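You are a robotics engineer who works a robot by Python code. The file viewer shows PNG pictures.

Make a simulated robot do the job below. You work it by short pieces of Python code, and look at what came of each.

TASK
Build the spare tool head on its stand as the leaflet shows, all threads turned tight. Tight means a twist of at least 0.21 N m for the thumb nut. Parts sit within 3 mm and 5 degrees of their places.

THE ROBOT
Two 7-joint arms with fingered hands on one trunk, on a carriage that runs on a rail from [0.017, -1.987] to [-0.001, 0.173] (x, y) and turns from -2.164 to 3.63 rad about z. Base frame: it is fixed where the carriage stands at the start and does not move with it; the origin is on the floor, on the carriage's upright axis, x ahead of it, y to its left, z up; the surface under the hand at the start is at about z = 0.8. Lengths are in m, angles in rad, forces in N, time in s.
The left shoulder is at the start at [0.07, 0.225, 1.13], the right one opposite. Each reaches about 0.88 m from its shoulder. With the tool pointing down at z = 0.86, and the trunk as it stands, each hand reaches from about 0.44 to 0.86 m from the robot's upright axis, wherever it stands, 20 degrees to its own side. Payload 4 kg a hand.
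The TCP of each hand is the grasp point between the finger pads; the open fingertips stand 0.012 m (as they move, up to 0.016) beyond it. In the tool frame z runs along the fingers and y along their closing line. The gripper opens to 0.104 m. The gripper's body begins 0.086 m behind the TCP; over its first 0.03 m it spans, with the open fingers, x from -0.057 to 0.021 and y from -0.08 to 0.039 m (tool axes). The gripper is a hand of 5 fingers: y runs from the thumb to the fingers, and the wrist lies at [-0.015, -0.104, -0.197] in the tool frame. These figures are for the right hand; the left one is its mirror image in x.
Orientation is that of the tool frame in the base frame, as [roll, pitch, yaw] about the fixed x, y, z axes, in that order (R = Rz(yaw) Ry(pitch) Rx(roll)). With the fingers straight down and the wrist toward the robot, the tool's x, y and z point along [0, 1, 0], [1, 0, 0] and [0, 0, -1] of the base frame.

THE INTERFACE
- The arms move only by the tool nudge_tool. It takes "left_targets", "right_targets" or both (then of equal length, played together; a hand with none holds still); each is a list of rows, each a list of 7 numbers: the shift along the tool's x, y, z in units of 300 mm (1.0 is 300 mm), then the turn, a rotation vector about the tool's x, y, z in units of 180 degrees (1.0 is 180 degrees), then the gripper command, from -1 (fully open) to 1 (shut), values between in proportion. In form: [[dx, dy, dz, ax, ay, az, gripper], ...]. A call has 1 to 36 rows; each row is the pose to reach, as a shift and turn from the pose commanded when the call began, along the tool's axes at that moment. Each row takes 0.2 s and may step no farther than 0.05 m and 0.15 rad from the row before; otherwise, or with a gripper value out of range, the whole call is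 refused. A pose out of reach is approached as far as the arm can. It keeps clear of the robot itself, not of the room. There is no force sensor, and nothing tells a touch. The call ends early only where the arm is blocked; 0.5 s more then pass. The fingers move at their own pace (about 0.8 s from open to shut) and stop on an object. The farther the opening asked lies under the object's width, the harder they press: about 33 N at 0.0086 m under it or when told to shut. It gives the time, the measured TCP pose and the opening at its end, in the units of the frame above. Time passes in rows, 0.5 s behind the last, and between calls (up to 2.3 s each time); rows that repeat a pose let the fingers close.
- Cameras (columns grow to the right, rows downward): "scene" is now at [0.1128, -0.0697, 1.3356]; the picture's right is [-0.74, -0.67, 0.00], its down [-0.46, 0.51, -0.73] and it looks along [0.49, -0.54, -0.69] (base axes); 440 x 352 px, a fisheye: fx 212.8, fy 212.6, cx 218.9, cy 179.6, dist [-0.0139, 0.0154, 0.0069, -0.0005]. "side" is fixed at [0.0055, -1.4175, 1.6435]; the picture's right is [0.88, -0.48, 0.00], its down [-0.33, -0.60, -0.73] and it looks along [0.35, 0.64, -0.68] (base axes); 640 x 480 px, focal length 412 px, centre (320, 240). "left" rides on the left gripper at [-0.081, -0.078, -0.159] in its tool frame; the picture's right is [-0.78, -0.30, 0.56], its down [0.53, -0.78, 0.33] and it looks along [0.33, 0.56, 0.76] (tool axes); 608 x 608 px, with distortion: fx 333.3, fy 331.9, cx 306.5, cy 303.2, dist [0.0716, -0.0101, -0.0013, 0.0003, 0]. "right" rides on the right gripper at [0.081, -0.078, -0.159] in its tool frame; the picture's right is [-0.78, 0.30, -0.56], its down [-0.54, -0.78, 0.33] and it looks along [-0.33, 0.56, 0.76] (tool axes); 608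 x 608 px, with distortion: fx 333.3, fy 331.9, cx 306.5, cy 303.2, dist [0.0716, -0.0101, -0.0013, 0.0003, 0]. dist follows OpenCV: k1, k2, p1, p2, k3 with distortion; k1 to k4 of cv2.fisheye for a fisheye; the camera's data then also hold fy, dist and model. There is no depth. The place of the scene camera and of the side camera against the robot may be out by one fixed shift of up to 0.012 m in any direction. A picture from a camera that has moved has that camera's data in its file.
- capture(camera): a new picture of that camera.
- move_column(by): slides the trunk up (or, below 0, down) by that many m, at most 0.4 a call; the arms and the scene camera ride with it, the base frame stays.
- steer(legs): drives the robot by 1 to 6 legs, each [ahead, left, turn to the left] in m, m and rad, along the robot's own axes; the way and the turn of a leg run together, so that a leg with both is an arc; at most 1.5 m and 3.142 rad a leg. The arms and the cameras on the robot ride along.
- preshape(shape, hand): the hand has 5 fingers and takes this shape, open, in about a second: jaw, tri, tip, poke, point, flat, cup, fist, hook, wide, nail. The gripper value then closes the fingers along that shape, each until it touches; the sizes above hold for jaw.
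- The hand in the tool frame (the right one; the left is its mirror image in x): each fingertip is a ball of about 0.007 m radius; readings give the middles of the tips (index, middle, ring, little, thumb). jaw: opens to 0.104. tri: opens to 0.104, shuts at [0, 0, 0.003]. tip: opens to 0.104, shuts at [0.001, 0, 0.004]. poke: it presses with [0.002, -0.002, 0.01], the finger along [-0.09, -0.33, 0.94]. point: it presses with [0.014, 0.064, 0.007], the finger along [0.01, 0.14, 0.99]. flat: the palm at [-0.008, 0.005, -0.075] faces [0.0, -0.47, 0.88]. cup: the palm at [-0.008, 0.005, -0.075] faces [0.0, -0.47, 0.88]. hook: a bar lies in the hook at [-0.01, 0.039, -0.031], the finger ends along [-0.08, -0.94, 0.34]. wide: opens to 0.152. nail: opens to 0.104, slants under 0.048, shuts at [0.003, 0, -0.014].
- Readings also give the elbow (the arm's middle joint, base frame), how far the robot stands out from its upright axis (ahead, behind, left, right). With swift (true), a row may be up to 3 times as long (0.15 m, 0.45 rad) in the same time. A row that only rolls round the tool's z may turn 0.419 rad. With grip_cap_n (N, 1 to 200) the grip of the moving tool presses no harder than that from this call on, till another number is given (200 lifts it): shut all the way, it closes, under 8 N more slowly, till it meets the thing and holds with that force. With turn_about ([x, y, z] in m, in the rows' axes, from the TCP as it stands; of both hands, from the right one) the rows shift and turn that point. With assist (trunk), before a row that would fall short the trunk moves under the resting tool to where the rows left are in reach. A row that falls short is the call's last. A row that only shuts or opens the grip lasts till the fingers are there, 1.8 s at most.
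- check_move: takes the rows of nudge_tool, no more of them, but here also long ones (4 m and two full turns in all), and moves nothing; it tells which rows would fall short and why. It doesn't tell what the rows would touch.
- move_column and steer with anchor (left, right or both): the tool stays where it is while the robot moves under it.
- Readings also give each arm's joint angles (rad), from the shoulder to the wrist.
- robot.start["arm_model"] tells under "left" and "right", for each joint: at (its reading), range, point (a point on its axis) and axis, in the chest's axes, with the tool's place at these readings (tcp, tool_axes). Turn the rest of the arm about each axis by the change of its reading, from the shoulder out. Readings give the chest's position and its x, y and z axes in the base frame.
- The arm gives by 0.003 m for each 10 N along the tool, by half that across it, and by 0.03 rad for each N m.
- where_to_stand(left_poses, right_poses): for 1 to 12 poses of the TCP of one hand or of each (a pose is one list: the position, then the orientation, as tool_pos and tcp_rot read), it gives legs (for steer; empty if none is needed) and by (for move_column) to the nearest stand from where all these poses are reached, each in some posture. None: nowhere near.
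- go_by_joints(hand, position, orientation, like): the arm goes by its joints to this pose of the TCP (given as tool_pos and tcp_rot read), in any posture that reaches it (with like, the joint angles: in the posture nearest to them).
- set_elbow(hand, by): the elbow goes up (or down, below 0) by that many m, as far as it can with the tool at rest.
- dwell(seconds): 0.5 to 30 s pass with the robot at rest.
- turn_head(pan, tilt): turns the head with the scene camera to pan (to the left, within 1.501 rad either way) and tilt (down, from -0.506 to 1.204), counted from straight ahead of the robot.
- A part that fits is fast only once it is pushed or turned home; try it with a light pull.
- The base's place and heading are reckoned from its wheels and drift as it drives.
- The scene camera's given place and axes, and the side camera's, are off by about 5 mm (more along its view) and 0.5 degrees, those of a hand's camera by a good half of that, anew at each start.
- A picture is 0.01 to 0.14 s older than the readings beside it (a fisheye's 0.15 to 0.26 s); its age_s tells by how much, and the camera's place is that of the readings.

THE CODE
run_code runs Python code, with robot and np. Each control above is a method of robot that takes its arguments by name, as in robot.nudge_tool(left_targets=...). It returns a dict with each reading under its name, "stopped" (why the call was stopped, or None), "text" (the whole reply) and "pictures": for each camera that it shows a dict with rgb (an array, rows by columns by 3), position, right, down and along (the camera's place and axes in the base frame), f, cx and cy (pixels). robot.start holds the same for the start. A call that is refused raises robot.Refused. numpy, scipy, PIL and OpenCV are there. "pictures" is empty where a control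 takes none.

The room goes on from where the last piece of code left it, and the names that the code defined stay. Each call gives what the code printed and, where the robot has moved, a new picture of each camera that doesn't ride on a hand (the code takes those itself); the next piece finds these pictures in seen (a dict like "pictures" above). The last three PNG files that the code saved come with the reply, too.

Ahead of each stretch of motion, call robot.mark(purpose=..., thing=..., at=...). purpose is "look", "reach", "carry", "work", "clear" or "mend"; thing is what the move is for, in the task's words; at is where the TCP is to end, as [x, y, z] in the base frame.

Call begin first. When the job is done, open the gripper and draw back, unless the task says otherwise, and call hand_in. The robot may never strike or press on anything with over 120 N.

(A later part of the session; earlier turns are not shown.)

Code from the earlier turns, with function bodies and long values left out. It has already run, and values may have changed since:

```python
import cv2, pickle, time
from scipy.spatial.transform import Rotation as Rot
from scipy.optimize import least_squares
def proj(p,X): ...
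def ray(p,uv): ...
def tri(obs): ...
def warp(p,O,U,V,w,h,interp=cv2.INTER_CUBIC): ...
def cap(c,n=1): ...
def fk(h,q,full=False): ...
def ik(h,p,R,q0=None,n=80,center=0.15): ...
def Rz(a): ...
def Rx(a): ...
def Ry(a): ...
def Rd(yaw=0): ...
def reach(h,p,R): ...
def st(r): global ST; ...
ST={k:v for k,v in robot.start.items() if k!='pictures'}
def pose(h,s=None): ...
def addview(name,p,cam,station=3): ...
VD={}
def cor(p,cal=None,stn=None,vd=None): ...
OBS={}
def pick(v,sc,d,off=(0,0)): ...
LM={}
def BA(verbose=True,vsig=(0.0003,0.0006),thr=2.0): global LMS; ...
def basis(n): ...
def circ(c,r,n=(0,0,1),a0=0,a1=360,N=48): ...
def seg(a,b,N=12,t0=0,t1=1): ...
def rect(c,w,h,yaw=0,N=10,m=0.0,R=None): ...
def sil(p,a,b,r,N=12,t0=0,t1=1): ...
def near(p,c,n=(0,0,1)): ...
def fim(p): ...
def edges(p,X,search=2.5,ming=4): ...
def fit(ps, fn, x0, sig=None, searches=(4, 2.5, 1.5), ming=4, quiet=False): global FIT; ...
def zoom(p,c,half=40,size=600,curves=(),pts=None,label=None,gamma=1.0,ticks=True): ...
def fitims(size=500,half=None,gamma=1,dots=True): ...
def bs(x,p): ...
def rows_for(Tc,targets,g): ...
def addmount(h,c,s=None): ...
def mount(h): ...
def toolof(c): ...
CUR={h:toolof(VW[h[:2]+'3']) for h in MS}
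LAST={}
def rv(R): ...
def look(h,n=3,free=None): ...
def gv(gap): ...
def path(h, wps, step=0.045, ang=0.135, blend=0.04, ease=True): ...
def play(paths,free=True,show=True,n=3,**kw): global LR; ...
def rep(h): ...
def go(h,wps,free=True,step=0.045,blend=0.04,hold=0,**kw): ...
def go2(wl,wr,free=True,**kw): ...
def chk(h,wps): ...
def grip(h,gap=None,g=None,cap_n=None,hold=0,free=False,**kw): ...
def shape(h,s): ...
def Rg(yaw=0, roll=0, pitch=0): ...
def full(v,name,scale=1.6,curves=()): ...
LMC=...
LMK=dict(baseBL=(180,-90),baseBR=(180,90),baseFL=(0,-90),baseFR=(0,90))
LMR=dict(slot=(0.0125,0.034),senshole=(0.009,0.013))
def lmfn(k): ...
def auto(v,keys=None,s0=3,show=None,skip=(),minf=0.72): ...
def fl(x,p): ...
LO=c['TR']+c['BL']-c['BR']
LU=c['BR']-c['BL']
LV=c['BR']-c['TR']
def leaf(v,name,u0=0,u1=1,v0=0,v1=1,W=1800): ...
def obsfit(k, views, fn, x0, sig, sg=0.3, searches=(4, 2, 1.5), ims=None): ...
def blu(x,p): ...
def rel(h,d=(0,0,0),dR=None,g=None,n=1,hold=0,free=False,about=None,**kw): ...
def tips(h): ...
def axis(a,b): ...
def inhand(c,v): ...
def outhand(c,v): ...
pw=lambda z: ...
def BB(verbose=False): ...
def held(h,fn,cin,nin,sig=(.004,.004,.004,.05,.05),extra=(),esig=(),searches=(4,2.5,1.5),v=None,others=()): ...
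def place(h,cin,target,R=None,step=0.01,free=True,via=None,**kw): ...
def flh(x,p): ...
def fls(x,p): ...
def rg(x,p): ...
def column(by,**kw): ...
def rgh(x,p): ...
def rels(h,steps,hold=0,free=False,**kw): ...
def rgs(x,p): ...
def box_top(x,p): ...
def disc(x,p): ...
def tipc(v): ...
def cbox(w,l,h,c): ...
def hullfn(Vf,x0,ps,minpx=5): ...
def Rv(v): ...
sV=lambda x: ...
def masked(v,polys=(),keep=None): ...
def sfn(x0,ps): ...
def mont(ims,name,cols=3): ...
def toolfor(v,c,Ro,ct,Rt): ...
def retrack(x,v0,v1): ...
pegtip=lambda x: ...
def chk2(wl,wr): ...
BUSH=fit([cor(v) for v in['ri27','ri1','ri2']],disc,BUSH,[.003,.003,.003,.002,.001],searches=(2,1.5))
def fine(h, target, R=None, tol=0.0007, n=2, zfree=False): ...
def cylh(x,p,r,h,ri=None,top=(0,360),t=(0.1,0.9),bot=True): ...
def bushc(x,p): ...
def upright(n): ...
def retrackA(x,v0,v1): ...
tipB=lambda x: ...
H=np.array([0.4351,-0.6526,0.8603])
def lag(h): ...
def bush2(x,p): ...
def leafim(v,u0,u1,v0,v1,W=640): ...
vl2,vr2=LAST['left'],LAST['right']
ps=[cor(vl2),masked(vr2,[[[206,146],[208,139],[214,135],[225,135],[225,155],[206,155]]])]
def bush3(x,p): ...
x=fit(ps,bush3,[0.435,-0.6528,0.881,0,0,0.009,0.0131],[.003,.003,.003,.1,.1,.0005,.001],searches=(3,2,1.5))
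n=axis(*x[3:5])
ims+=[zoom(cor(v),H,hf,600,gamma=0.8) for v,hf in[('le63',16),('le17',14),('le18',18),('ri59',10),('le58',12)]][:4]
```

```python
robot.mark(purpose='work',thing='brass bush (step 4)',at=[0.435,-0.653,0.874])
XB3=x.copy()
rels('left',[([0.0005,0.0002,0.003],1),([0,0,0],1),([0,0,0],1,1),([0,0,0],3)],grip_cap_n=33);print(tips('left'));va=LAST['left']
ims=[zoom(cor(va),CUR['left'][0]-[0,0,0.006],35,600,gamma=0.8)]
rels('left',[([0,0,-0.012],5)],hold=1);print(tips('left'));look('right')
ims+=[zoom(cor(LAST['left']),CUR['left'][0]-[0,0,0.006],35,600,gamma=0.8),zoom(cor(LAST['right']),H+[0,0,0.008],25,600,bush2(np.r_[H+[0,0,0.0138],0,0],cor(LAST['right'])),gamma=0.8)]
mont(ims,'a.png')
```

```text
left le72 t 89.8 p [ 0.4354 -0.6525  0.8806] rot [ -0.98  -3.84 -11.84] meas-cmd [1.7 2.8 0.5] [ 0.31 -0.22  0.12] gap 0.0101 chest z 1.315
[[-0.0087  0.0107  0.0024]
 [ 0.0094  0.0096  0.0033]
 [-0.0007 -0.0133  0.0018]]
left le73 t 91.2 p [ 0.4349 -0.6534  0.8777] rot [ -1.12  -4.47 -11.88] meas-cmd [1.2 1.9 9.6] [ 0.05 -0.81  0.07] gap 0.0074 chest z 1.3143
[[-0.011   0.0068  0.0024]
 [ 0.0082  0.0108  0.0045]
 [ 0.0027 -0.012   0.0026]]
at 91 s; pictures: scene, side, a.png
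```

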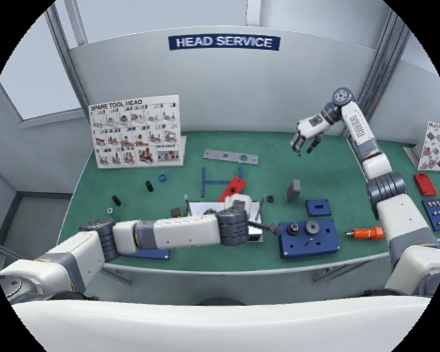

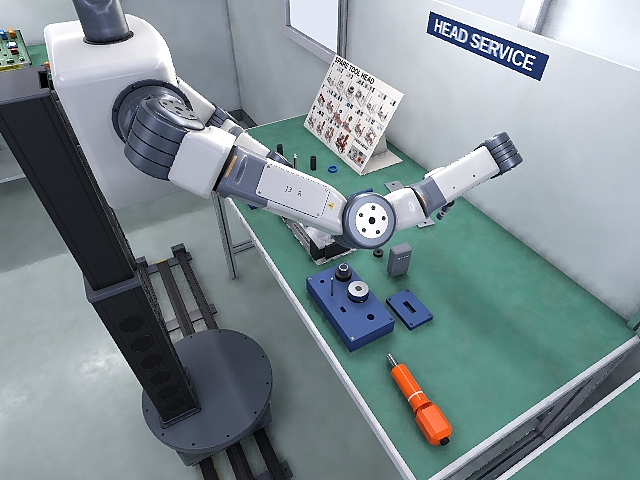

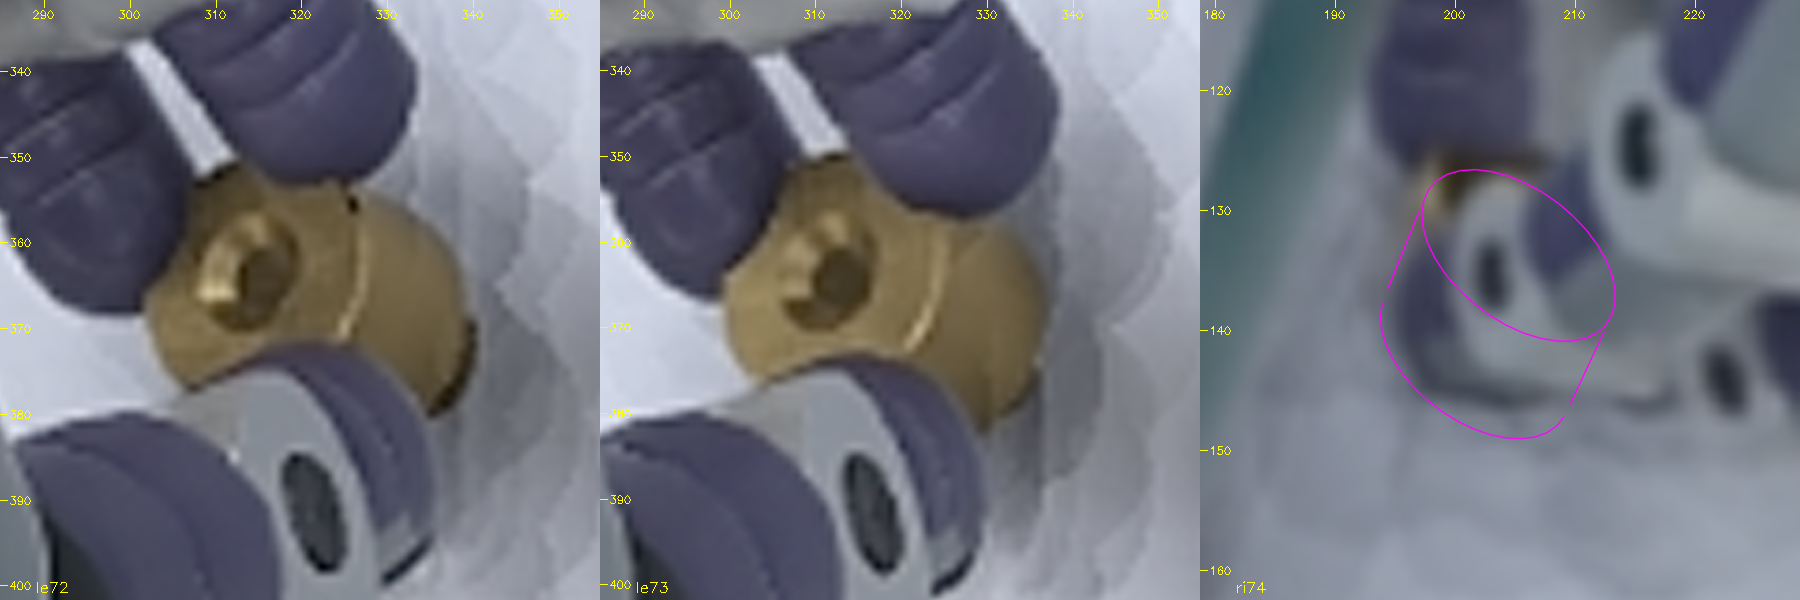

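```python
def funnel(v,uv):
    p=cor(v);d=ray(p,uv);a=np.r_[0.435,-0.6529];t=((a-p['position'][:2])@d[:2])/(d[:2]@d[:2]);return p['position']+t*d
for v,uv in [('le68',[309.5,364.8]),('le70',[312.1,362.7]),('le72',[314.2,363.4]),('le73',[311.6,363.6])]: print(v,funnel(v,uv))
v=LAST['left']
x=fit([masked(v,[[[302,378],[314,372],[324,374],[331,386],[331,400],[300,400]],[[290,368],[299,364],[307,351],[313,349],[322,357],[331,358],[338,345],[300,330]]])],bush2,[0.435,-0.653,0.880,0,0],[.0004,.0004,.004,.02,.02],searches=(3,2,1.5))
mont(fitims(600,gamma=0.8),'a.png')
```

```text
le68 [ 0.435  -0.6529  0.8821]
le70 [ 0.435  -0.6528  0.8815]
le72 [ 0.4351 -0.6531  0.8818]
le73 [ 0.435  -0.6528  0.8798]
fit [ 0.4349 -0.6529  0.8796  0.003  -0.005 ] sd [ 0.34  0.28  0.58 16.6  16.34] inl 20/70 med 0.13
at 91 s; pictures: a.png
```

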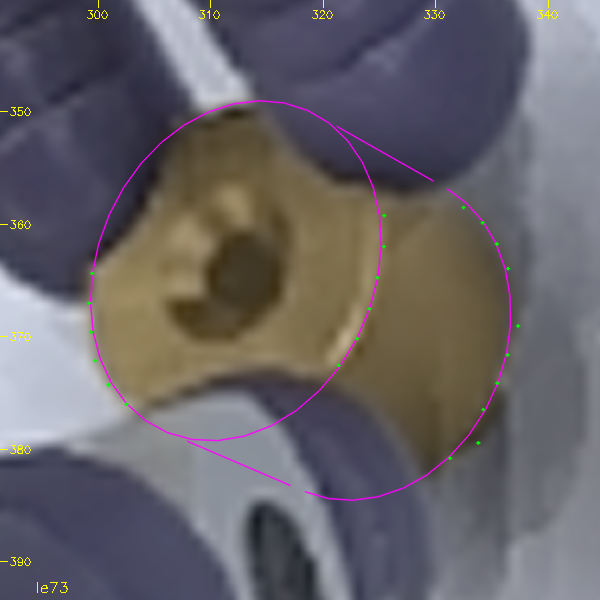

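```python
rels('left',[([0,0,-0.008],4)],hold=1);print(tips('left'));look('right');v=LAST['left']
mont([zoom(cor(v),CUR['left'][0]-[0,0,0.006],35,700,[circ([0.435,-0.6529,0.8742],0.0036)],gamma=0.8),zoom(cor(LAST['right']),H+[0,0,0.008],25,700,gamma=0.8)],'a.png')
```

```text
left le75 t 92.3 p [ 0.433  -0.6536  0.8742] rot [ -1.21  -4.67 -11.78] meas-cmd [-0.7  1.7 14.1] [-0.08 -0.98  0.16] gap 0.0086 chest z 1.3136
[[-0.0107  0.006   0.0021]
 [ 0.0092  0.0131  0.0041]
 [ 0.0048 -0.01    0.0014]]
at 92 s; pictures: scene, side, a.png
```

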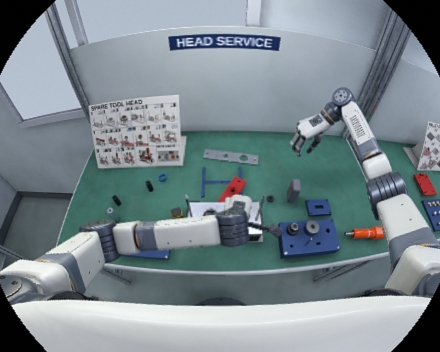

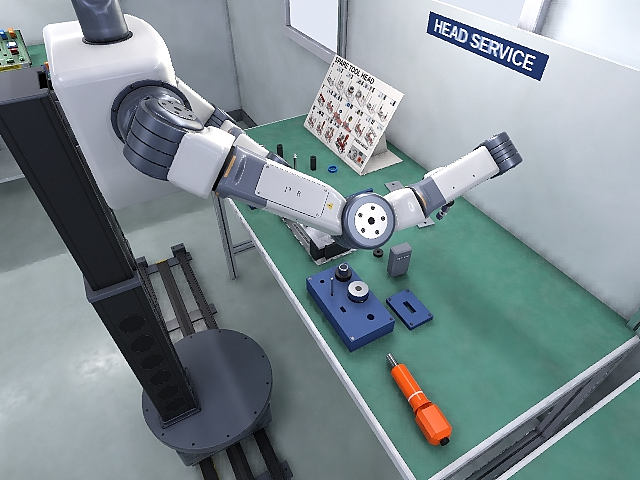

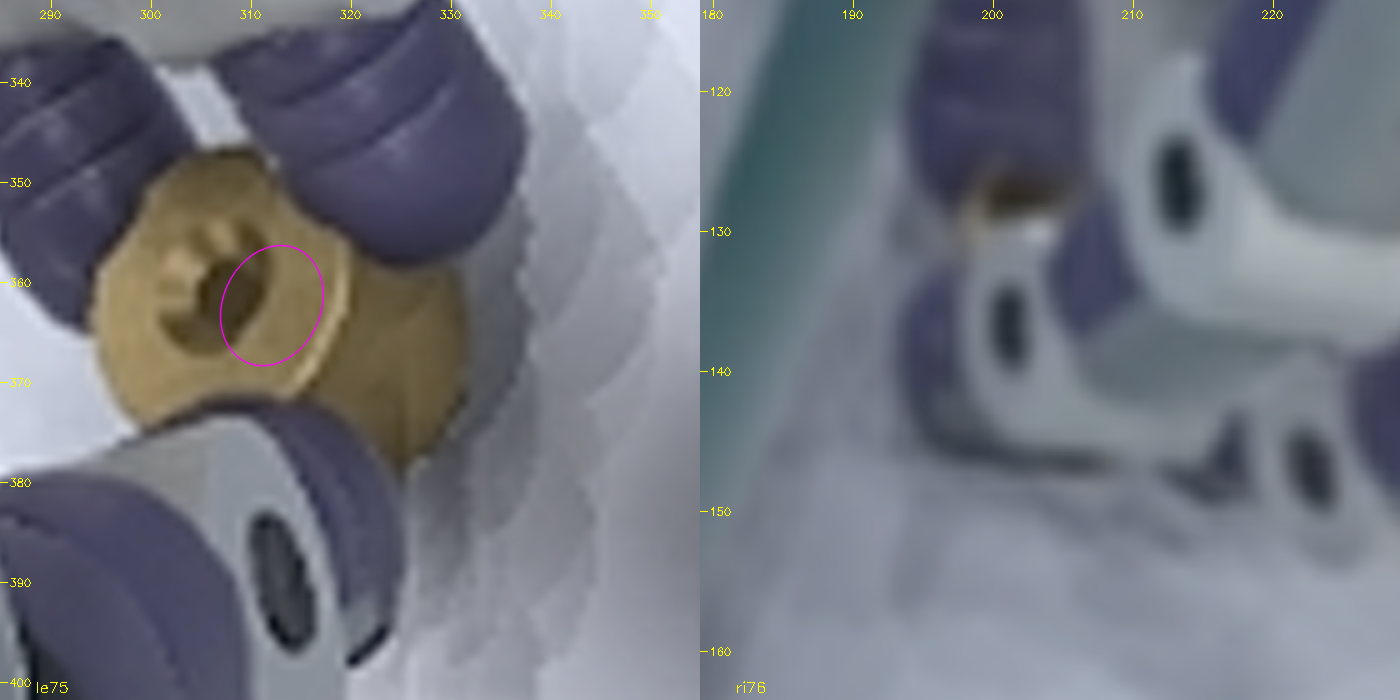

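```python
print(funnel(LAST['left'],[306.3,360.3]))
rels('left',[([0,0,0.0125],2),([0,0,0],1,gv(0.028)),([0,0,0],2),([0,0,0.034],2)])
shape('left','poke');look('left');look('right');vl2,vr2=LAST['left'],LAST['right']
auto(vl2,skip=['bushhole']);auto(vr2,skip=['bushhole']);BB()
x=fit([cor(vl2),cor(vr2)],bush3,[0.435,-0.6528,0.880,0,0,0.0089,0.0138],[.003,.003,.003,.1,.1,0,0],searches=(3,2,1.5));print(np.degrees(x[3:5]))
mont(fitims(600,gamma=0.8)+[zoom(cor(vl2),CUR['left'][0],90,600,tipc(vl2))],'a.png')
```

```text
[ 0.4348 -0.6525  0.8798]
left le77 t 94.7 p [ 0.4331 -0.6524  0.9089] rot [ -1.07  -3.85 -11.89] meas-cmd [-0.6  2.9  2.3] [ 0.22 -0.21  0.06] gap 0.0294 chest z 1.3143
poke [[-0.0022, 0.0019, 0.0035], [0.0093, -0.0042, -0.0422], [0.0244, -0.0055, -0.0529], [0.0384, -0.0088, -0.0556], [-0.0126, -0.0009, -0.0383]] 0.0
fit [ 0.435  -0.6531  0.8812  0.0196 -0.0291  0.0089  0.0138] sd [ 0.65  0.9   0.58 88.78 82.06  0.    0.  ] inl 9/128 med 0.61
[ 1.1239 -1.6652]
at 97 s; pictures: scene, side, a.png
```

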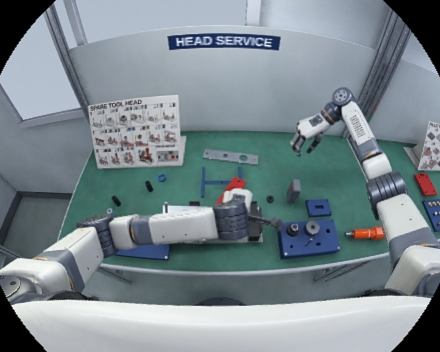

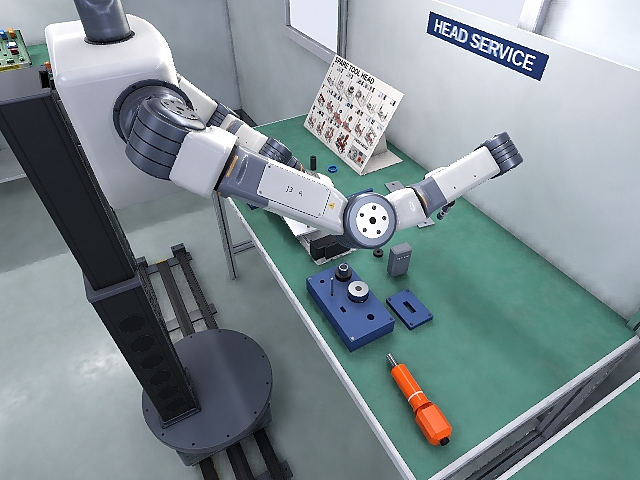

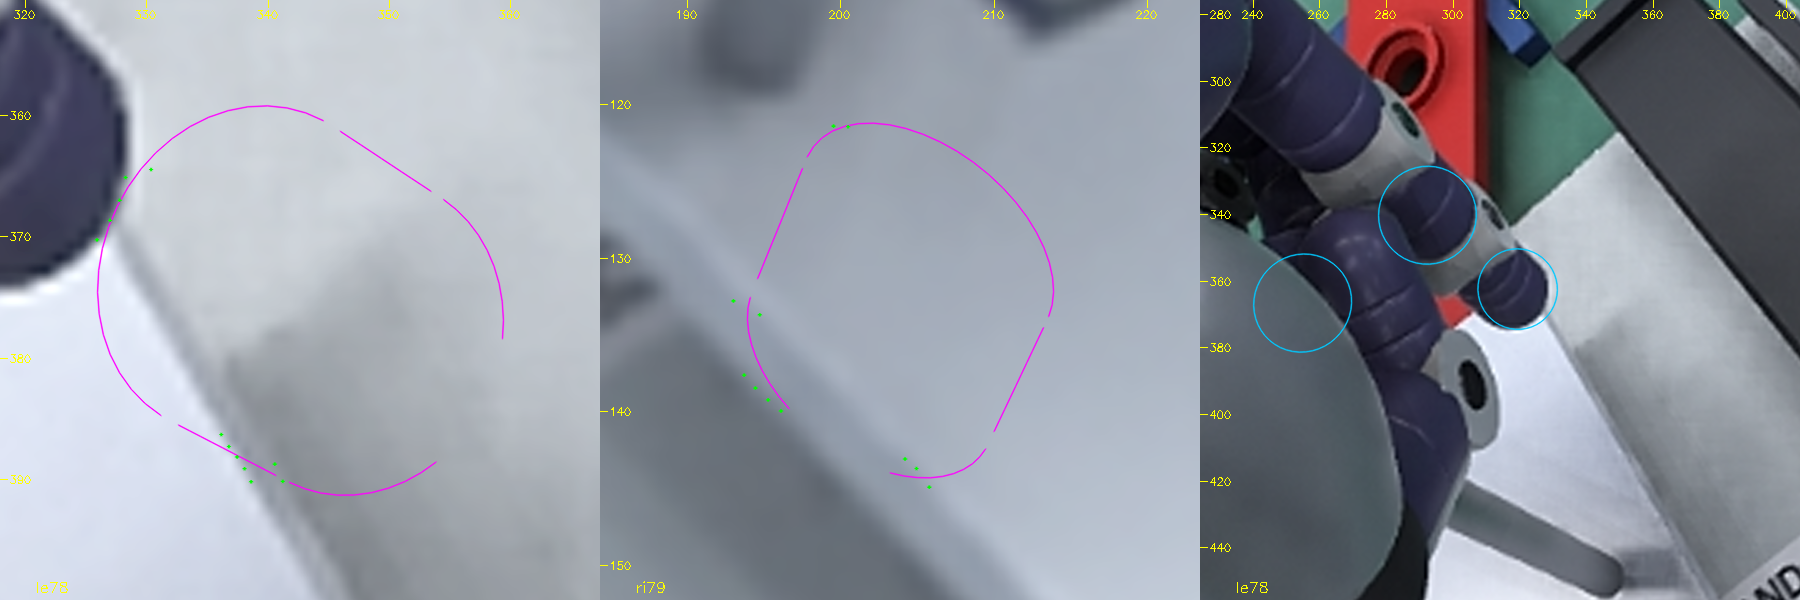

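```python
for k in [k for k in OBS if k[0] in(vl2,vr2)]: OBS.pop(k)
VD.pop(vl2,None);VD.pop(vr2,None);BB()
mont([zoom(cor(v),[304,304],304,950) for v in('le77',vl2)],'a.png')
full(vr2,'b.png')
sc=cap('scene',4);sd_=cap('side',4)
mont([zoom(sc,[220,210],70,900),zoom(sd_,[320,210],70,900)],'c.png')
```

```text
at 97 s; pictures: a.png, b.png, c.png
```

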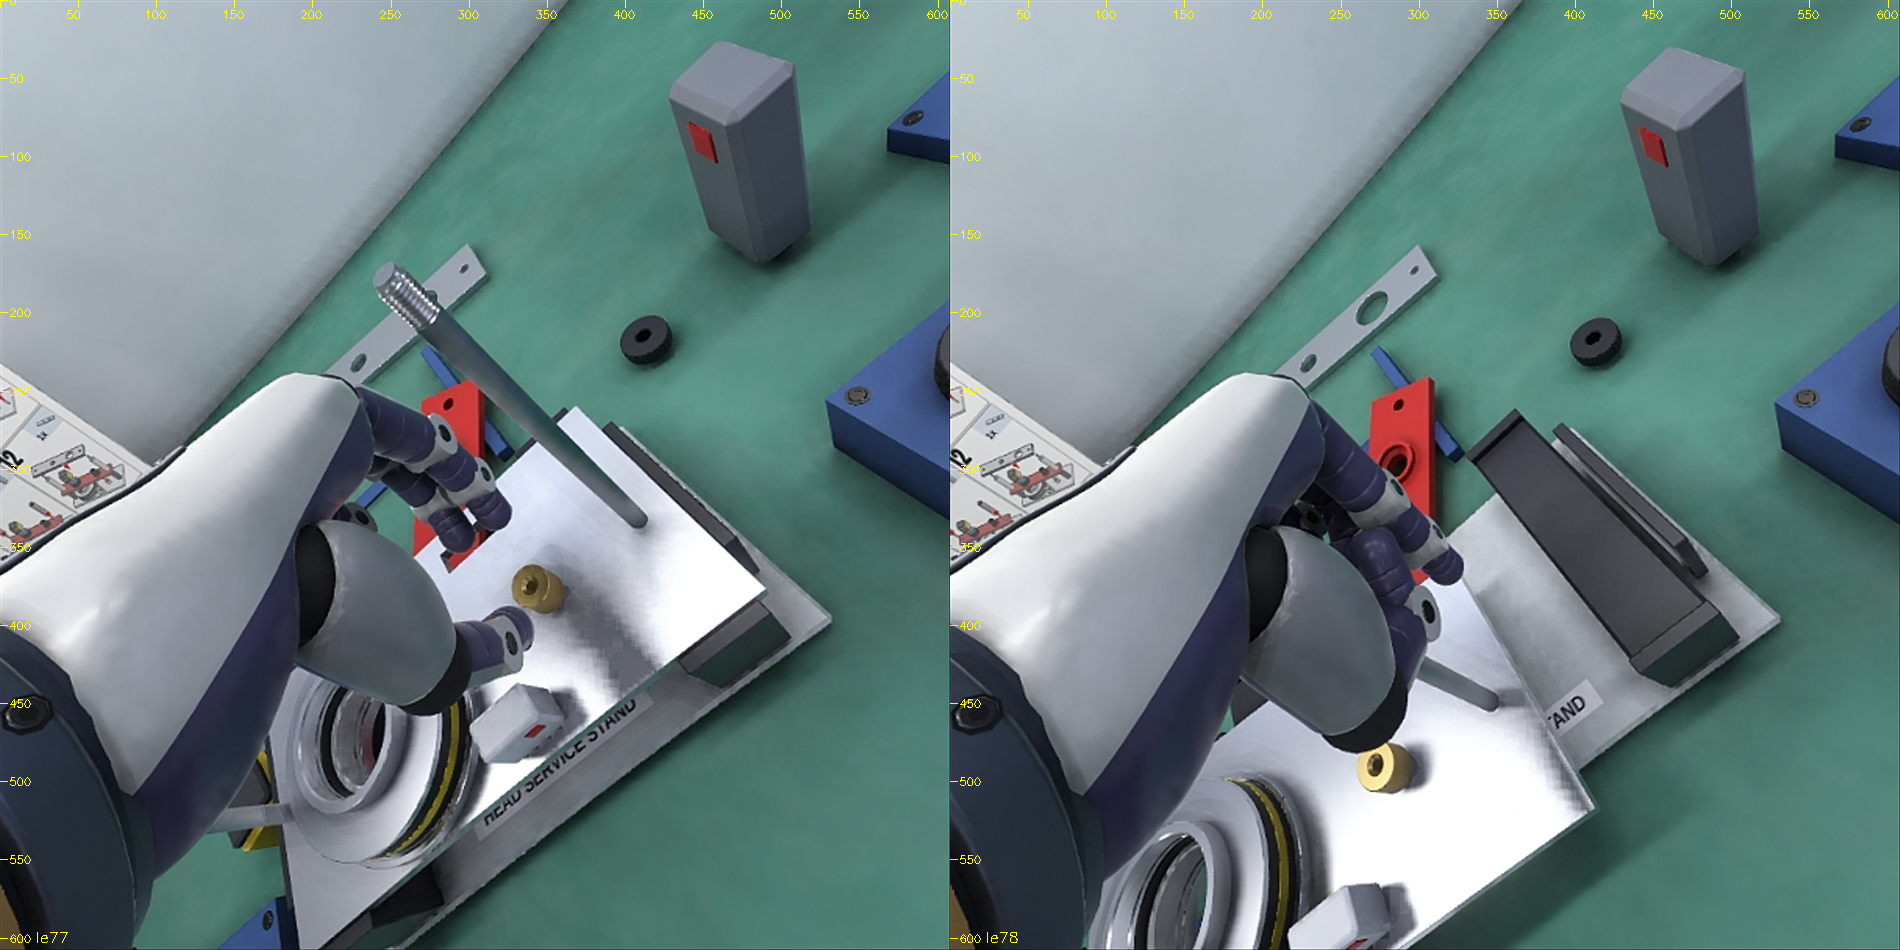

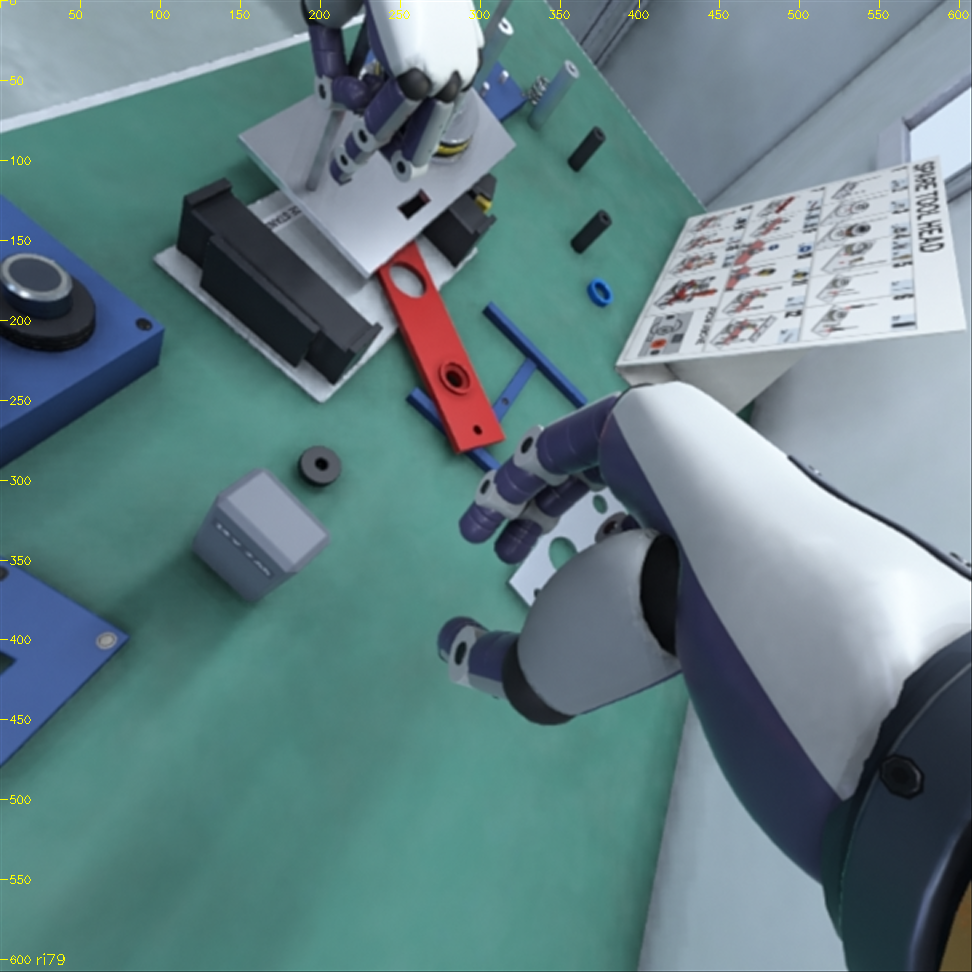

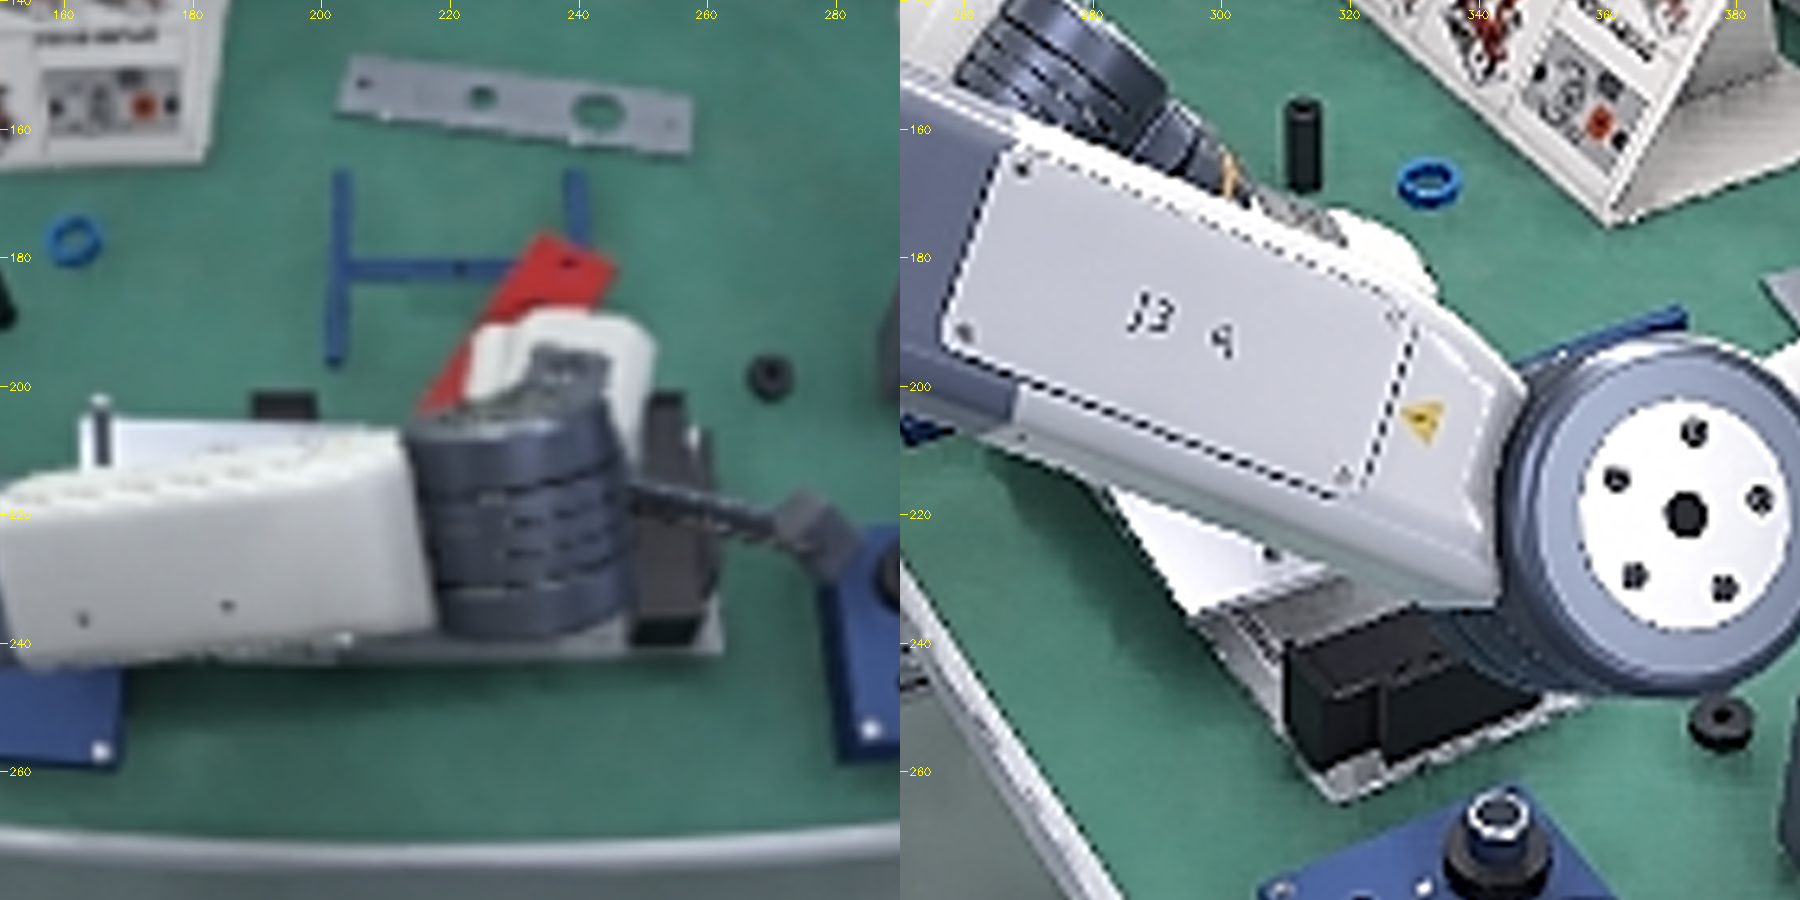

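```python
LM0={k:v.copy() for k,v in LM.items()}
BASEK=['baseBL','baseBR','baseFL','baseFR','bushhole','slot','senshole','postLtop','postRtop','postLbot','postRbot','basehole']
NOB=[k for k in [*LMC,*LMK,*LMR] if k not in BASEK]
print(auto(vl2,NOB),auto(vr2,NOB));BB()
C0=np.mean([LM0[k] for k in BASEK[:4]],0);print(C0,{k:LM0[k] for k in BASEK})
mont([zoom(cor(vl2),[290,470],140,950),zoom(cor(vr2),[240,95],100,950,gamma=0.8)],'a.png')
```

```text
['greymid', 'greybig', 'greyholeR', 'redhole', 'rackBL', 'holdBL', 'nutR'] ['greymid', 'redhole', 'Hscrew', 'rackBL', 'holdBL', 'nutR']
[ 0.4448 -0.5965  0.8605] {'baseBL': array([ 0.5039, -0.4738,  0.8606]), 'baseBR': array([ 0.5059, -0.7181,  0.8604]), 'baseFL': array([ 0.3837, -0.4748,  0.8605]), 'baseFR': array([ 0.3856, -0.7193,  0.8604]), 'bushhole': array([ 0.4352, -0.6527,  0.8604]), 'slot': array([ 0.4869, -0.6322,  0.8606]), 'senshole': array([ 0.3979, -0.617 ,  0.8602]), 'postLtop': array([ 0.4336, -0.4905,  1.0152]), 'postRtop': array([ 0.436 , -0.7032,  1.0144]), 'postLbot': array([ 0.4339, -0.4904,  0.8597]), 'postRbot': array([ 0.4356, -0.702 ,  0.8612]), 'basehole': array([ 0.4342, -0.5525,  0.8603])}
at 97 s; pictures: a.png
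```

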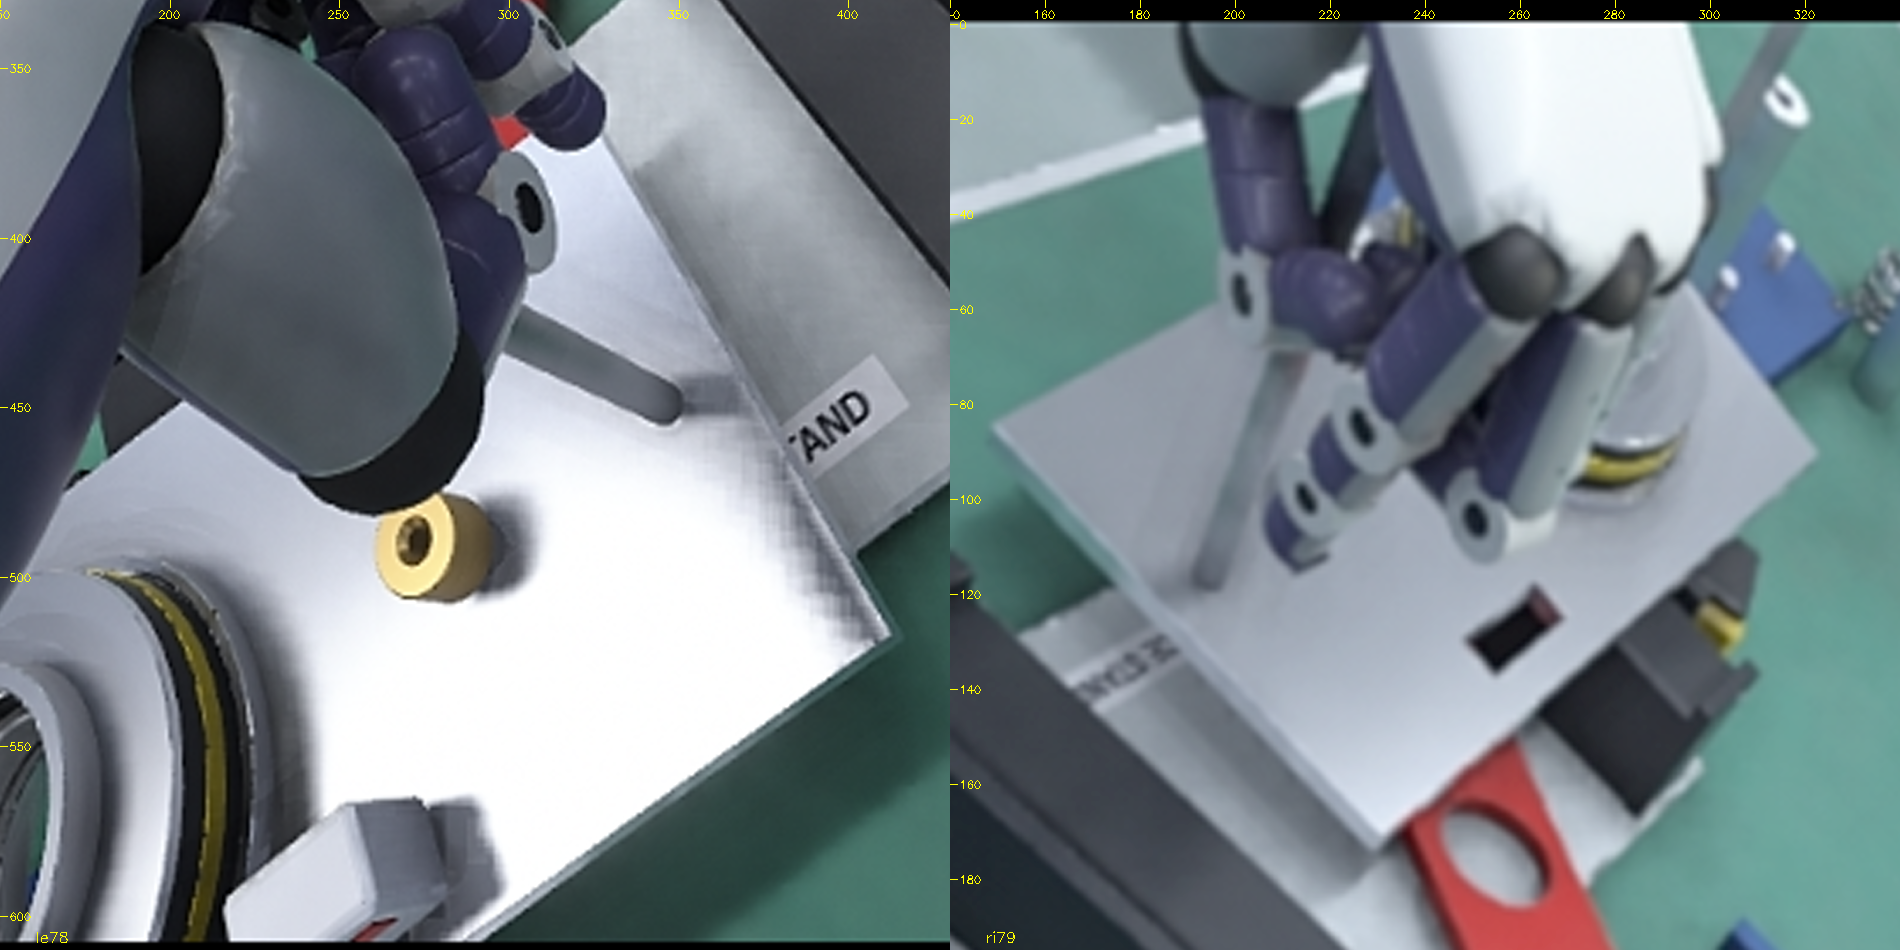

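```python
Q0=Rz(0.47);BM={k:Q0.T@(LM0[k]-C0) for k in BASEK}
BM.update(baseBL=np.array([.06,.1222,0]),baseBR=np.array([.06,-.1222,0]),baseFL=np.array([-.06,.1222,0]),baseFR=np.array([-.06,-.1222,0]))
for k in BM: print(k,BM[k]*1000)
for k,y in [('L',0.1062),('R',-0.1062)]: BM['post%sbot'%k]=np.array([-0.01,y,0]);BM['post%stop'%k]=np.array([-0.01,y,0.1545])
BM['bushtop']=BM['bushhole']+[0,0,0.0194]
def bw(x,k): return x[:3]+(BM[k] if isinstance(k,str) else np.asarray(k))@Rv(x[3:6]).T
def pnp(obs,x0):
    f=lambda x:np.concatenate([proj(p,bw(x,k))-uv for p,k,uv in obs]);r=least_squares(f,x0,x_scale=[.001]*3+[.01]*3);print(np.round(r.fun,1));return r.x
pl_,pr_=cor(vl2),cor(vr2)
XP=pnp([(pl_,'baseFR',[412,517]),(pl_,'postRbot',[345.5,448.5]),(pl_,'bushtop',[271.5,489]),(pr_,'baseFR',[149,84.5]),(pr_,'baseBR',[231,171]),(pr_,'baseBL',[322.5,90]),(pr_,'postRbot',[194.5,116.5]),(pr_,'slot',[258.5,127.5])],np.r_[C0+[0,0.08,0],0,0,0])
def platec(x,p,posts=True):
    R=Rv(x[3:6]);o=rect(x[:3],0.12,0.2444,N=24,m=0.02,R=R)+rect(bw(x,'slot'),0.0127,0.037,N=6,m=0.15,R=R)
    if posts:
        for s in 'LR': o+=sil(p,bw(x,'post%sbot'%s),bw(x,'post%stop'%s),0.004,16,0.03,0.9)
    return o
def brep(x):
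    print('centre',x[:3],'rpy',np.round(Rot.from_rotvec(x[3:6]).as_euler('xyz',degrees=True),2))
    for k in ['baseFL','baseFR','baseBL','baseBR','postRbot','postRtop','postLtop']: print(' ',k,bw(x,k))
brep(XP)
for k in ['postRbot','postRtop']: print(k,'in left tool',inhand(bw(XP,k),vl2))
scv=addview('sc80',sc,'scene');siv=addview('si80',sd_,'side')
mont([zoom(pl_,[290,470],160,640,platec(XP,pl_)),zoom(pr_,[240,95],110,640,platec(XP,pr_)),zoom(cor(scv),[205,220],60,640,platec(XP,cor(scv)))],'a.png')
```

```text
baseBL [ 60.  122.2   0. ]
baseBR [  60.  -122.2    0. ]
baseFL [-60.  122.2   0. ]
baseFR [ -60.  -122.2    0. ]
bushhole [-10.0258 -56.1592  -0.0169]
slot [ 41.8329 -36.0783   0.0841]
senshole [-46.9829 -20.1378  -0.2725]
postLtop [-10.316  106.1018 154.737 ]
postRtop [  -9.6444 -106.6457  153.8849]
postLbot [-10.0259 106.1726  -0.7671]
postRbot [ -10.059  -105.431     0.6939]
basehole [-10.1831  44.1391  -0.1231]
[ 0.2 -0.4 -0.   0.5 -0.5  0.2 -0.5 -0.2  0.1  0.2  0.2  0.4 -0.3  0.6  0.4 -0.4]
centre [ 0.4151 -0.5149  0.8626] rpy [6.96 3.24 0.49]
  baseFL [ 0.355  -0.3941  0.8808]
  baseFR [ 0.3554 -0.6367  0.8512]
  baseBL [ 0.4748 -0.393   0.874 ]
  baseBR [ 0.4752 -0.6357  0.8444]
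  postRbot [ 0.4053 -0.6204  0.8503]
  postRtop [ 0.4141 -0.639   1.0034]
  postLtop [ 0.4138 -0.4282  1.0291]
postRbot in left tool [ 0.0267 -0.0365  0.0563]
postRtop in left tool [ 0.0062 -0.0136 -0.0951]
at 97 s; pictures: a.png
```

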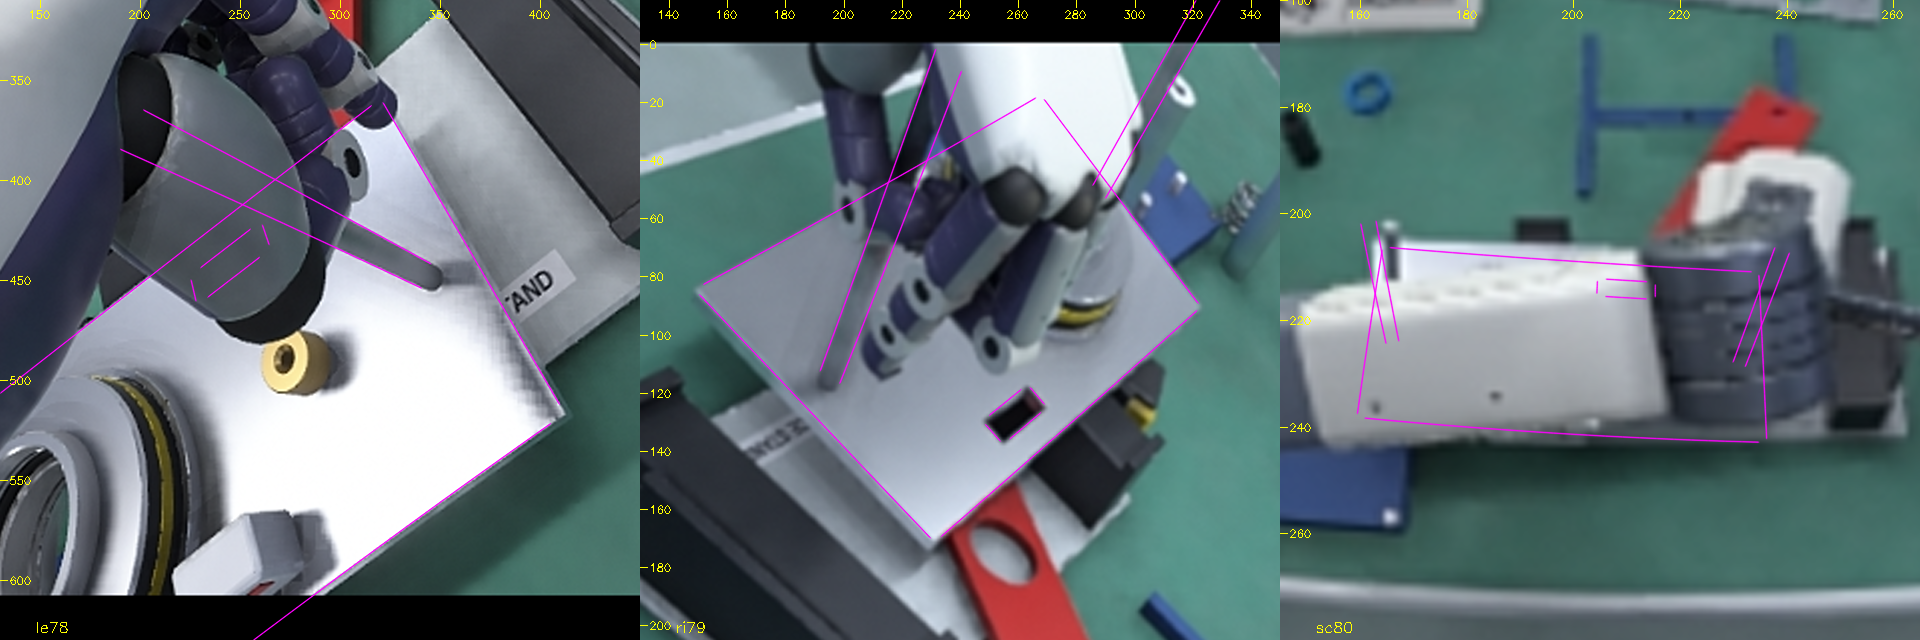

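```python
P_nom=np.r_[C0,0,0,np.radians(0.47)]
def nomc(z): return rect(C0+[0,0,z],0.12,0.2444,0.47,N=10)
mont([zoom(pl_,[440,350],110,950,[(q,0) for q in nomc(0)]+[(q,1) for q in nomc(-0.006)],gamma=0.6),zoom(pr_,[175,180],80,950,[(q,0) for q in nomc(0)]+[(q,1) for q in nomc(-0.006)],gamma=0.6)],'a.png')
```

```text
at 97 s; pictures: a.png
```

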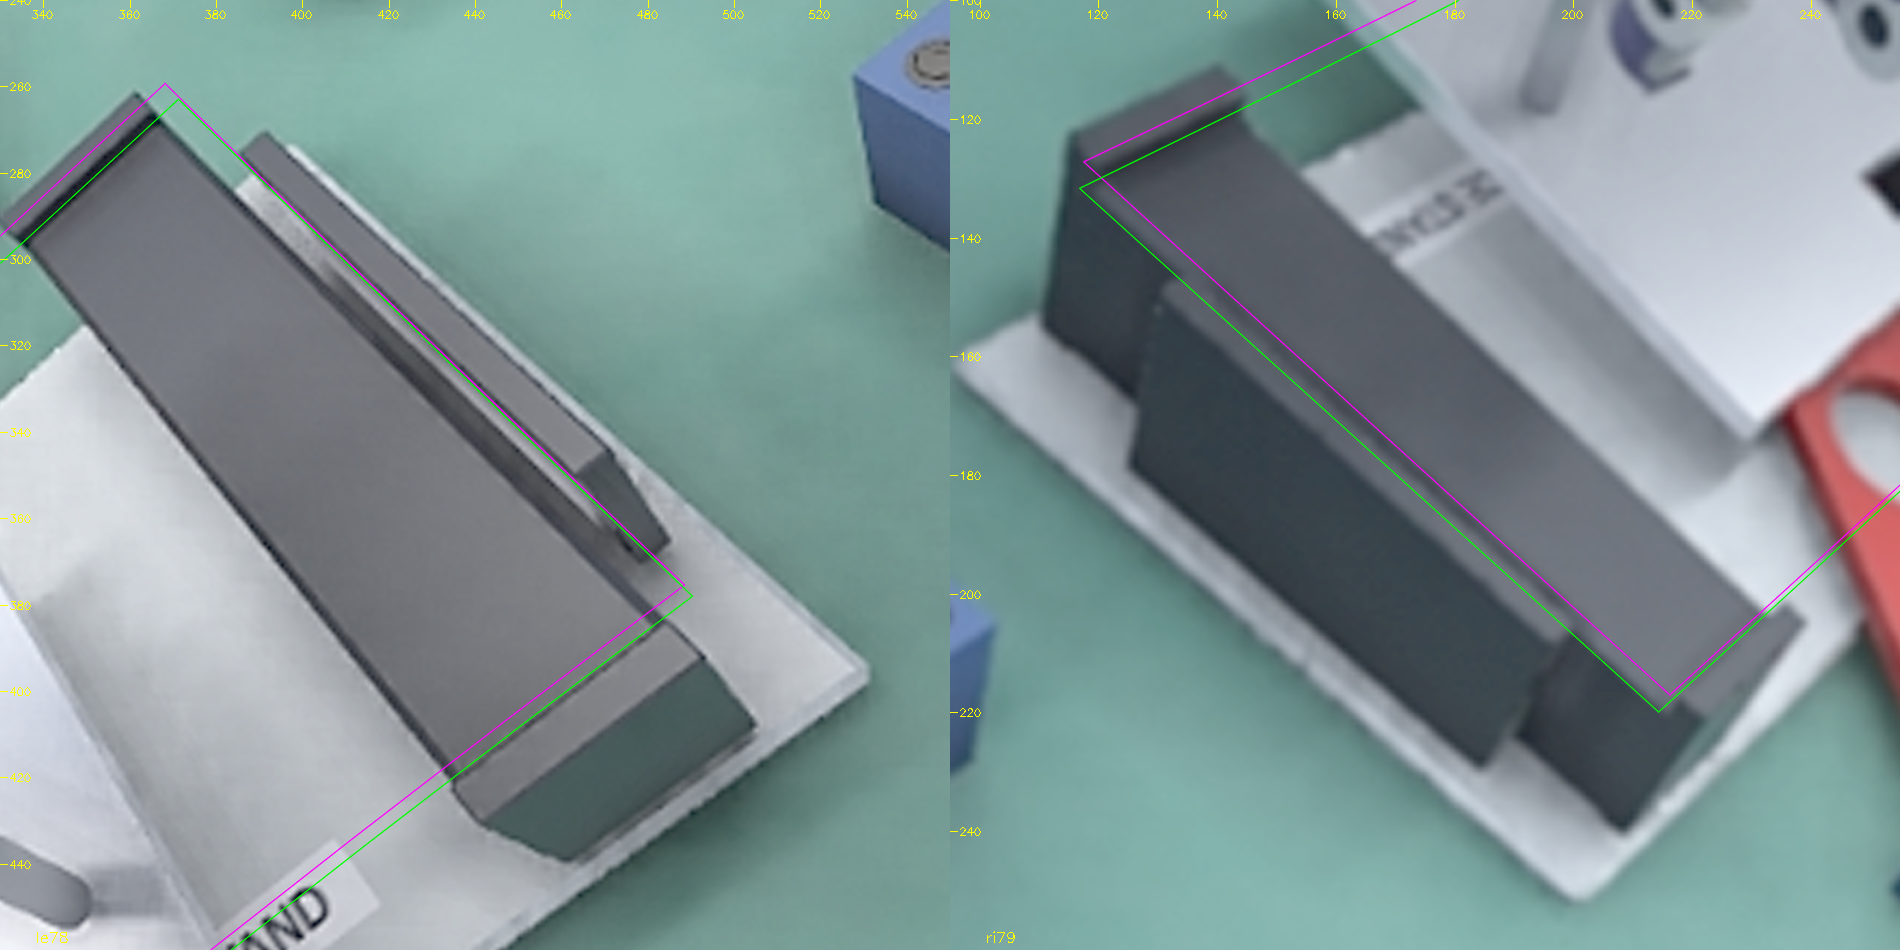

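```python
for n_,a,b in [('front lip outer R',[493,392],[115,122]),('front lip outer L',[441,430],[140.5,110.5]),('front lip inner L',[435,423],[145,116.5]),('back lip outer R',[361.5,261.5],[222,220]),('back lip outer L',[330,290],[239,204.5]),('end lip outer front',[472,344.5],[131,149]),('end lip outer back',[391.5,270.5],[196.5,208.5]),('end lip inner back',[385.5,276],[200,204.5]),('support back L',[336.5,296],[231,202.5]),('foot FR',[531,397],[95,160])]:
    X,e=tri([(pl_,np.array(a)),(pr_,np.array(b))]);print(n_,np.round(Q0.T@(X-C0)*1000,1),e)
print(ST['left_fingertips'])
```

```text
front lip outer R [ -66.8 -117.4   -2.9] [[-0.8, -0.1], [-0.4, -0.1]]
front lip outer L [-66.5 -82.4  -3.1] [[-0.5, -0.1], [-0.3, -0.0]]
front lip inner L [-61.1 -81.8  -5.8] [[-0.6, -0.1], [-0.3, -0.0]]
back lip outer R [  65.9 -117.3   -3.2] [[-0.1, -0.0], [-0.1, 0.0]]
back lip outer L [ 66.2 -82.7  -3.2] [[0.1, 0.0], [0.0, -0.0]]
end lip outer front [ -40.  -128.4   -3.9] [[-1.0, -0.1], [-0.6, -0.1]]
end lip outer back [  39.9 -128.4   -4.4] [[-0.3, -0.0], [-0.2, 0.0]]
end lip inner back [  39.2 -122.2   -3.3] [[-0.6, -0.0], [-0.4, 0.0]]
support back L [ 58.7 -84.3  -7. ] [[1.5, 0.1], [1.0, -0.2]]
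foot FR [ -70.  -133.5  -53.4] [[0.1, 0.0], [0.0, 0.0]]
[[-0.0022, 0.0019, 0.0035], [0.0093, -0.0042, -0.0422], [0.0244, -0.0055, -0.0529], [0.0384, -0.0088, -0.0556], [-0.0126, -0.0009, -0.0383]]
at 97 s; pictures: none, as the robot has not moved
```

```python
robot.mark(purpose='mend',thing='base plate, back onto its stand',at=[0.45,-0.73,0.925])
def plate_move(h,x,xt,step=0.004,**kw):
    tp,tR=toolfor(LAST[h],x[:3],Rv(x[3:6]),xt[:3],Rv(xt[3:6]));p,R=CUR[h]
    n=int(max(np.linalg.norm(tp-p)/step,np.linalg.norm(rv(tR@R.T))/1.2))+1
    return rel(h,tp-p,dR=tR@R.T,n=n,**kw)
def PP(c,r,p,y=0.47): return np.r_[c,Rot.from_euler('xyz',[r,p,y],degrees=True).as_rotvec()]
def plate_see(x0,name='a.png',srch=(6,4,2.5,1.5)):
    look('right');vl,vr=LAST['left'],LAST['right'];auto(vl,NOB);auto(vr,NOB);BB();ps=[cor(vl),cor(vr)]
    x=fit(ps,platec,x0,[.005,.005,.005,.05,.05,.05],searches=srch,ming=8);brep(x)
    mont([zoom(ps[0],x[:3]+[0,-0.05,0],200,950,platec(x,ps[0])),zoom(ps[1],x[:3]+[0,-0.03,0],115,950,platec(x,ps[1]),gamma=0.8)],name);return x
xt=PP([0.420,-0.522,0.8655],-0.5,1.0)
plate_move('left',XP,xt,hold=1);print(ST['left_fingertips'])
XP1=plate_see(retrack(XP,vl2,LAST['left']))
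```

```text
left le80 t 98.7 p [ 0.4379 -0.652   0.9302] rot [ -7.9   -7.39 -10.84] meas-cmd [1.  3.1 2.8] [ 0.29 -0.01  0.21] gap 0.0 chest z 1.3142
[[-0.0021, 0.0015, 0.0027], [0.0089, -0.0037, -0.0473], [0.0253, -0.0071, -0.0547], [0.0385, -0.0096, -0.0607], [-0.0059, -0.0033, -0.041]]
fit [ 0.416  -0.5159  0.8615  0.0311  0.0636  0.0349] sd [0.18 0.21 0.33 3.06 2.94 1.86] inl 67/368 med 0.42
centre [ 0.416  -0.5159  0.8615] rpy [1.85 3.61 2.06]
  baseFL [ 0.352  -0.396   0.8692]
  baseFR [ 0.3603 -0.6401  0.8613]
  baseBL [ 0.4717 -0.3917  0.8616]
  baseBR [ 0.48   -0.6358  0.8537]
  postRbot [ 0.4097 -0.6224  0.8587]
  postRtop [ 0.4196 -0.627   1.0128]
  postLtop [ 0.4123 -0.4148  1.0196]
at 99 s; pictures: scene, side, a.png
```

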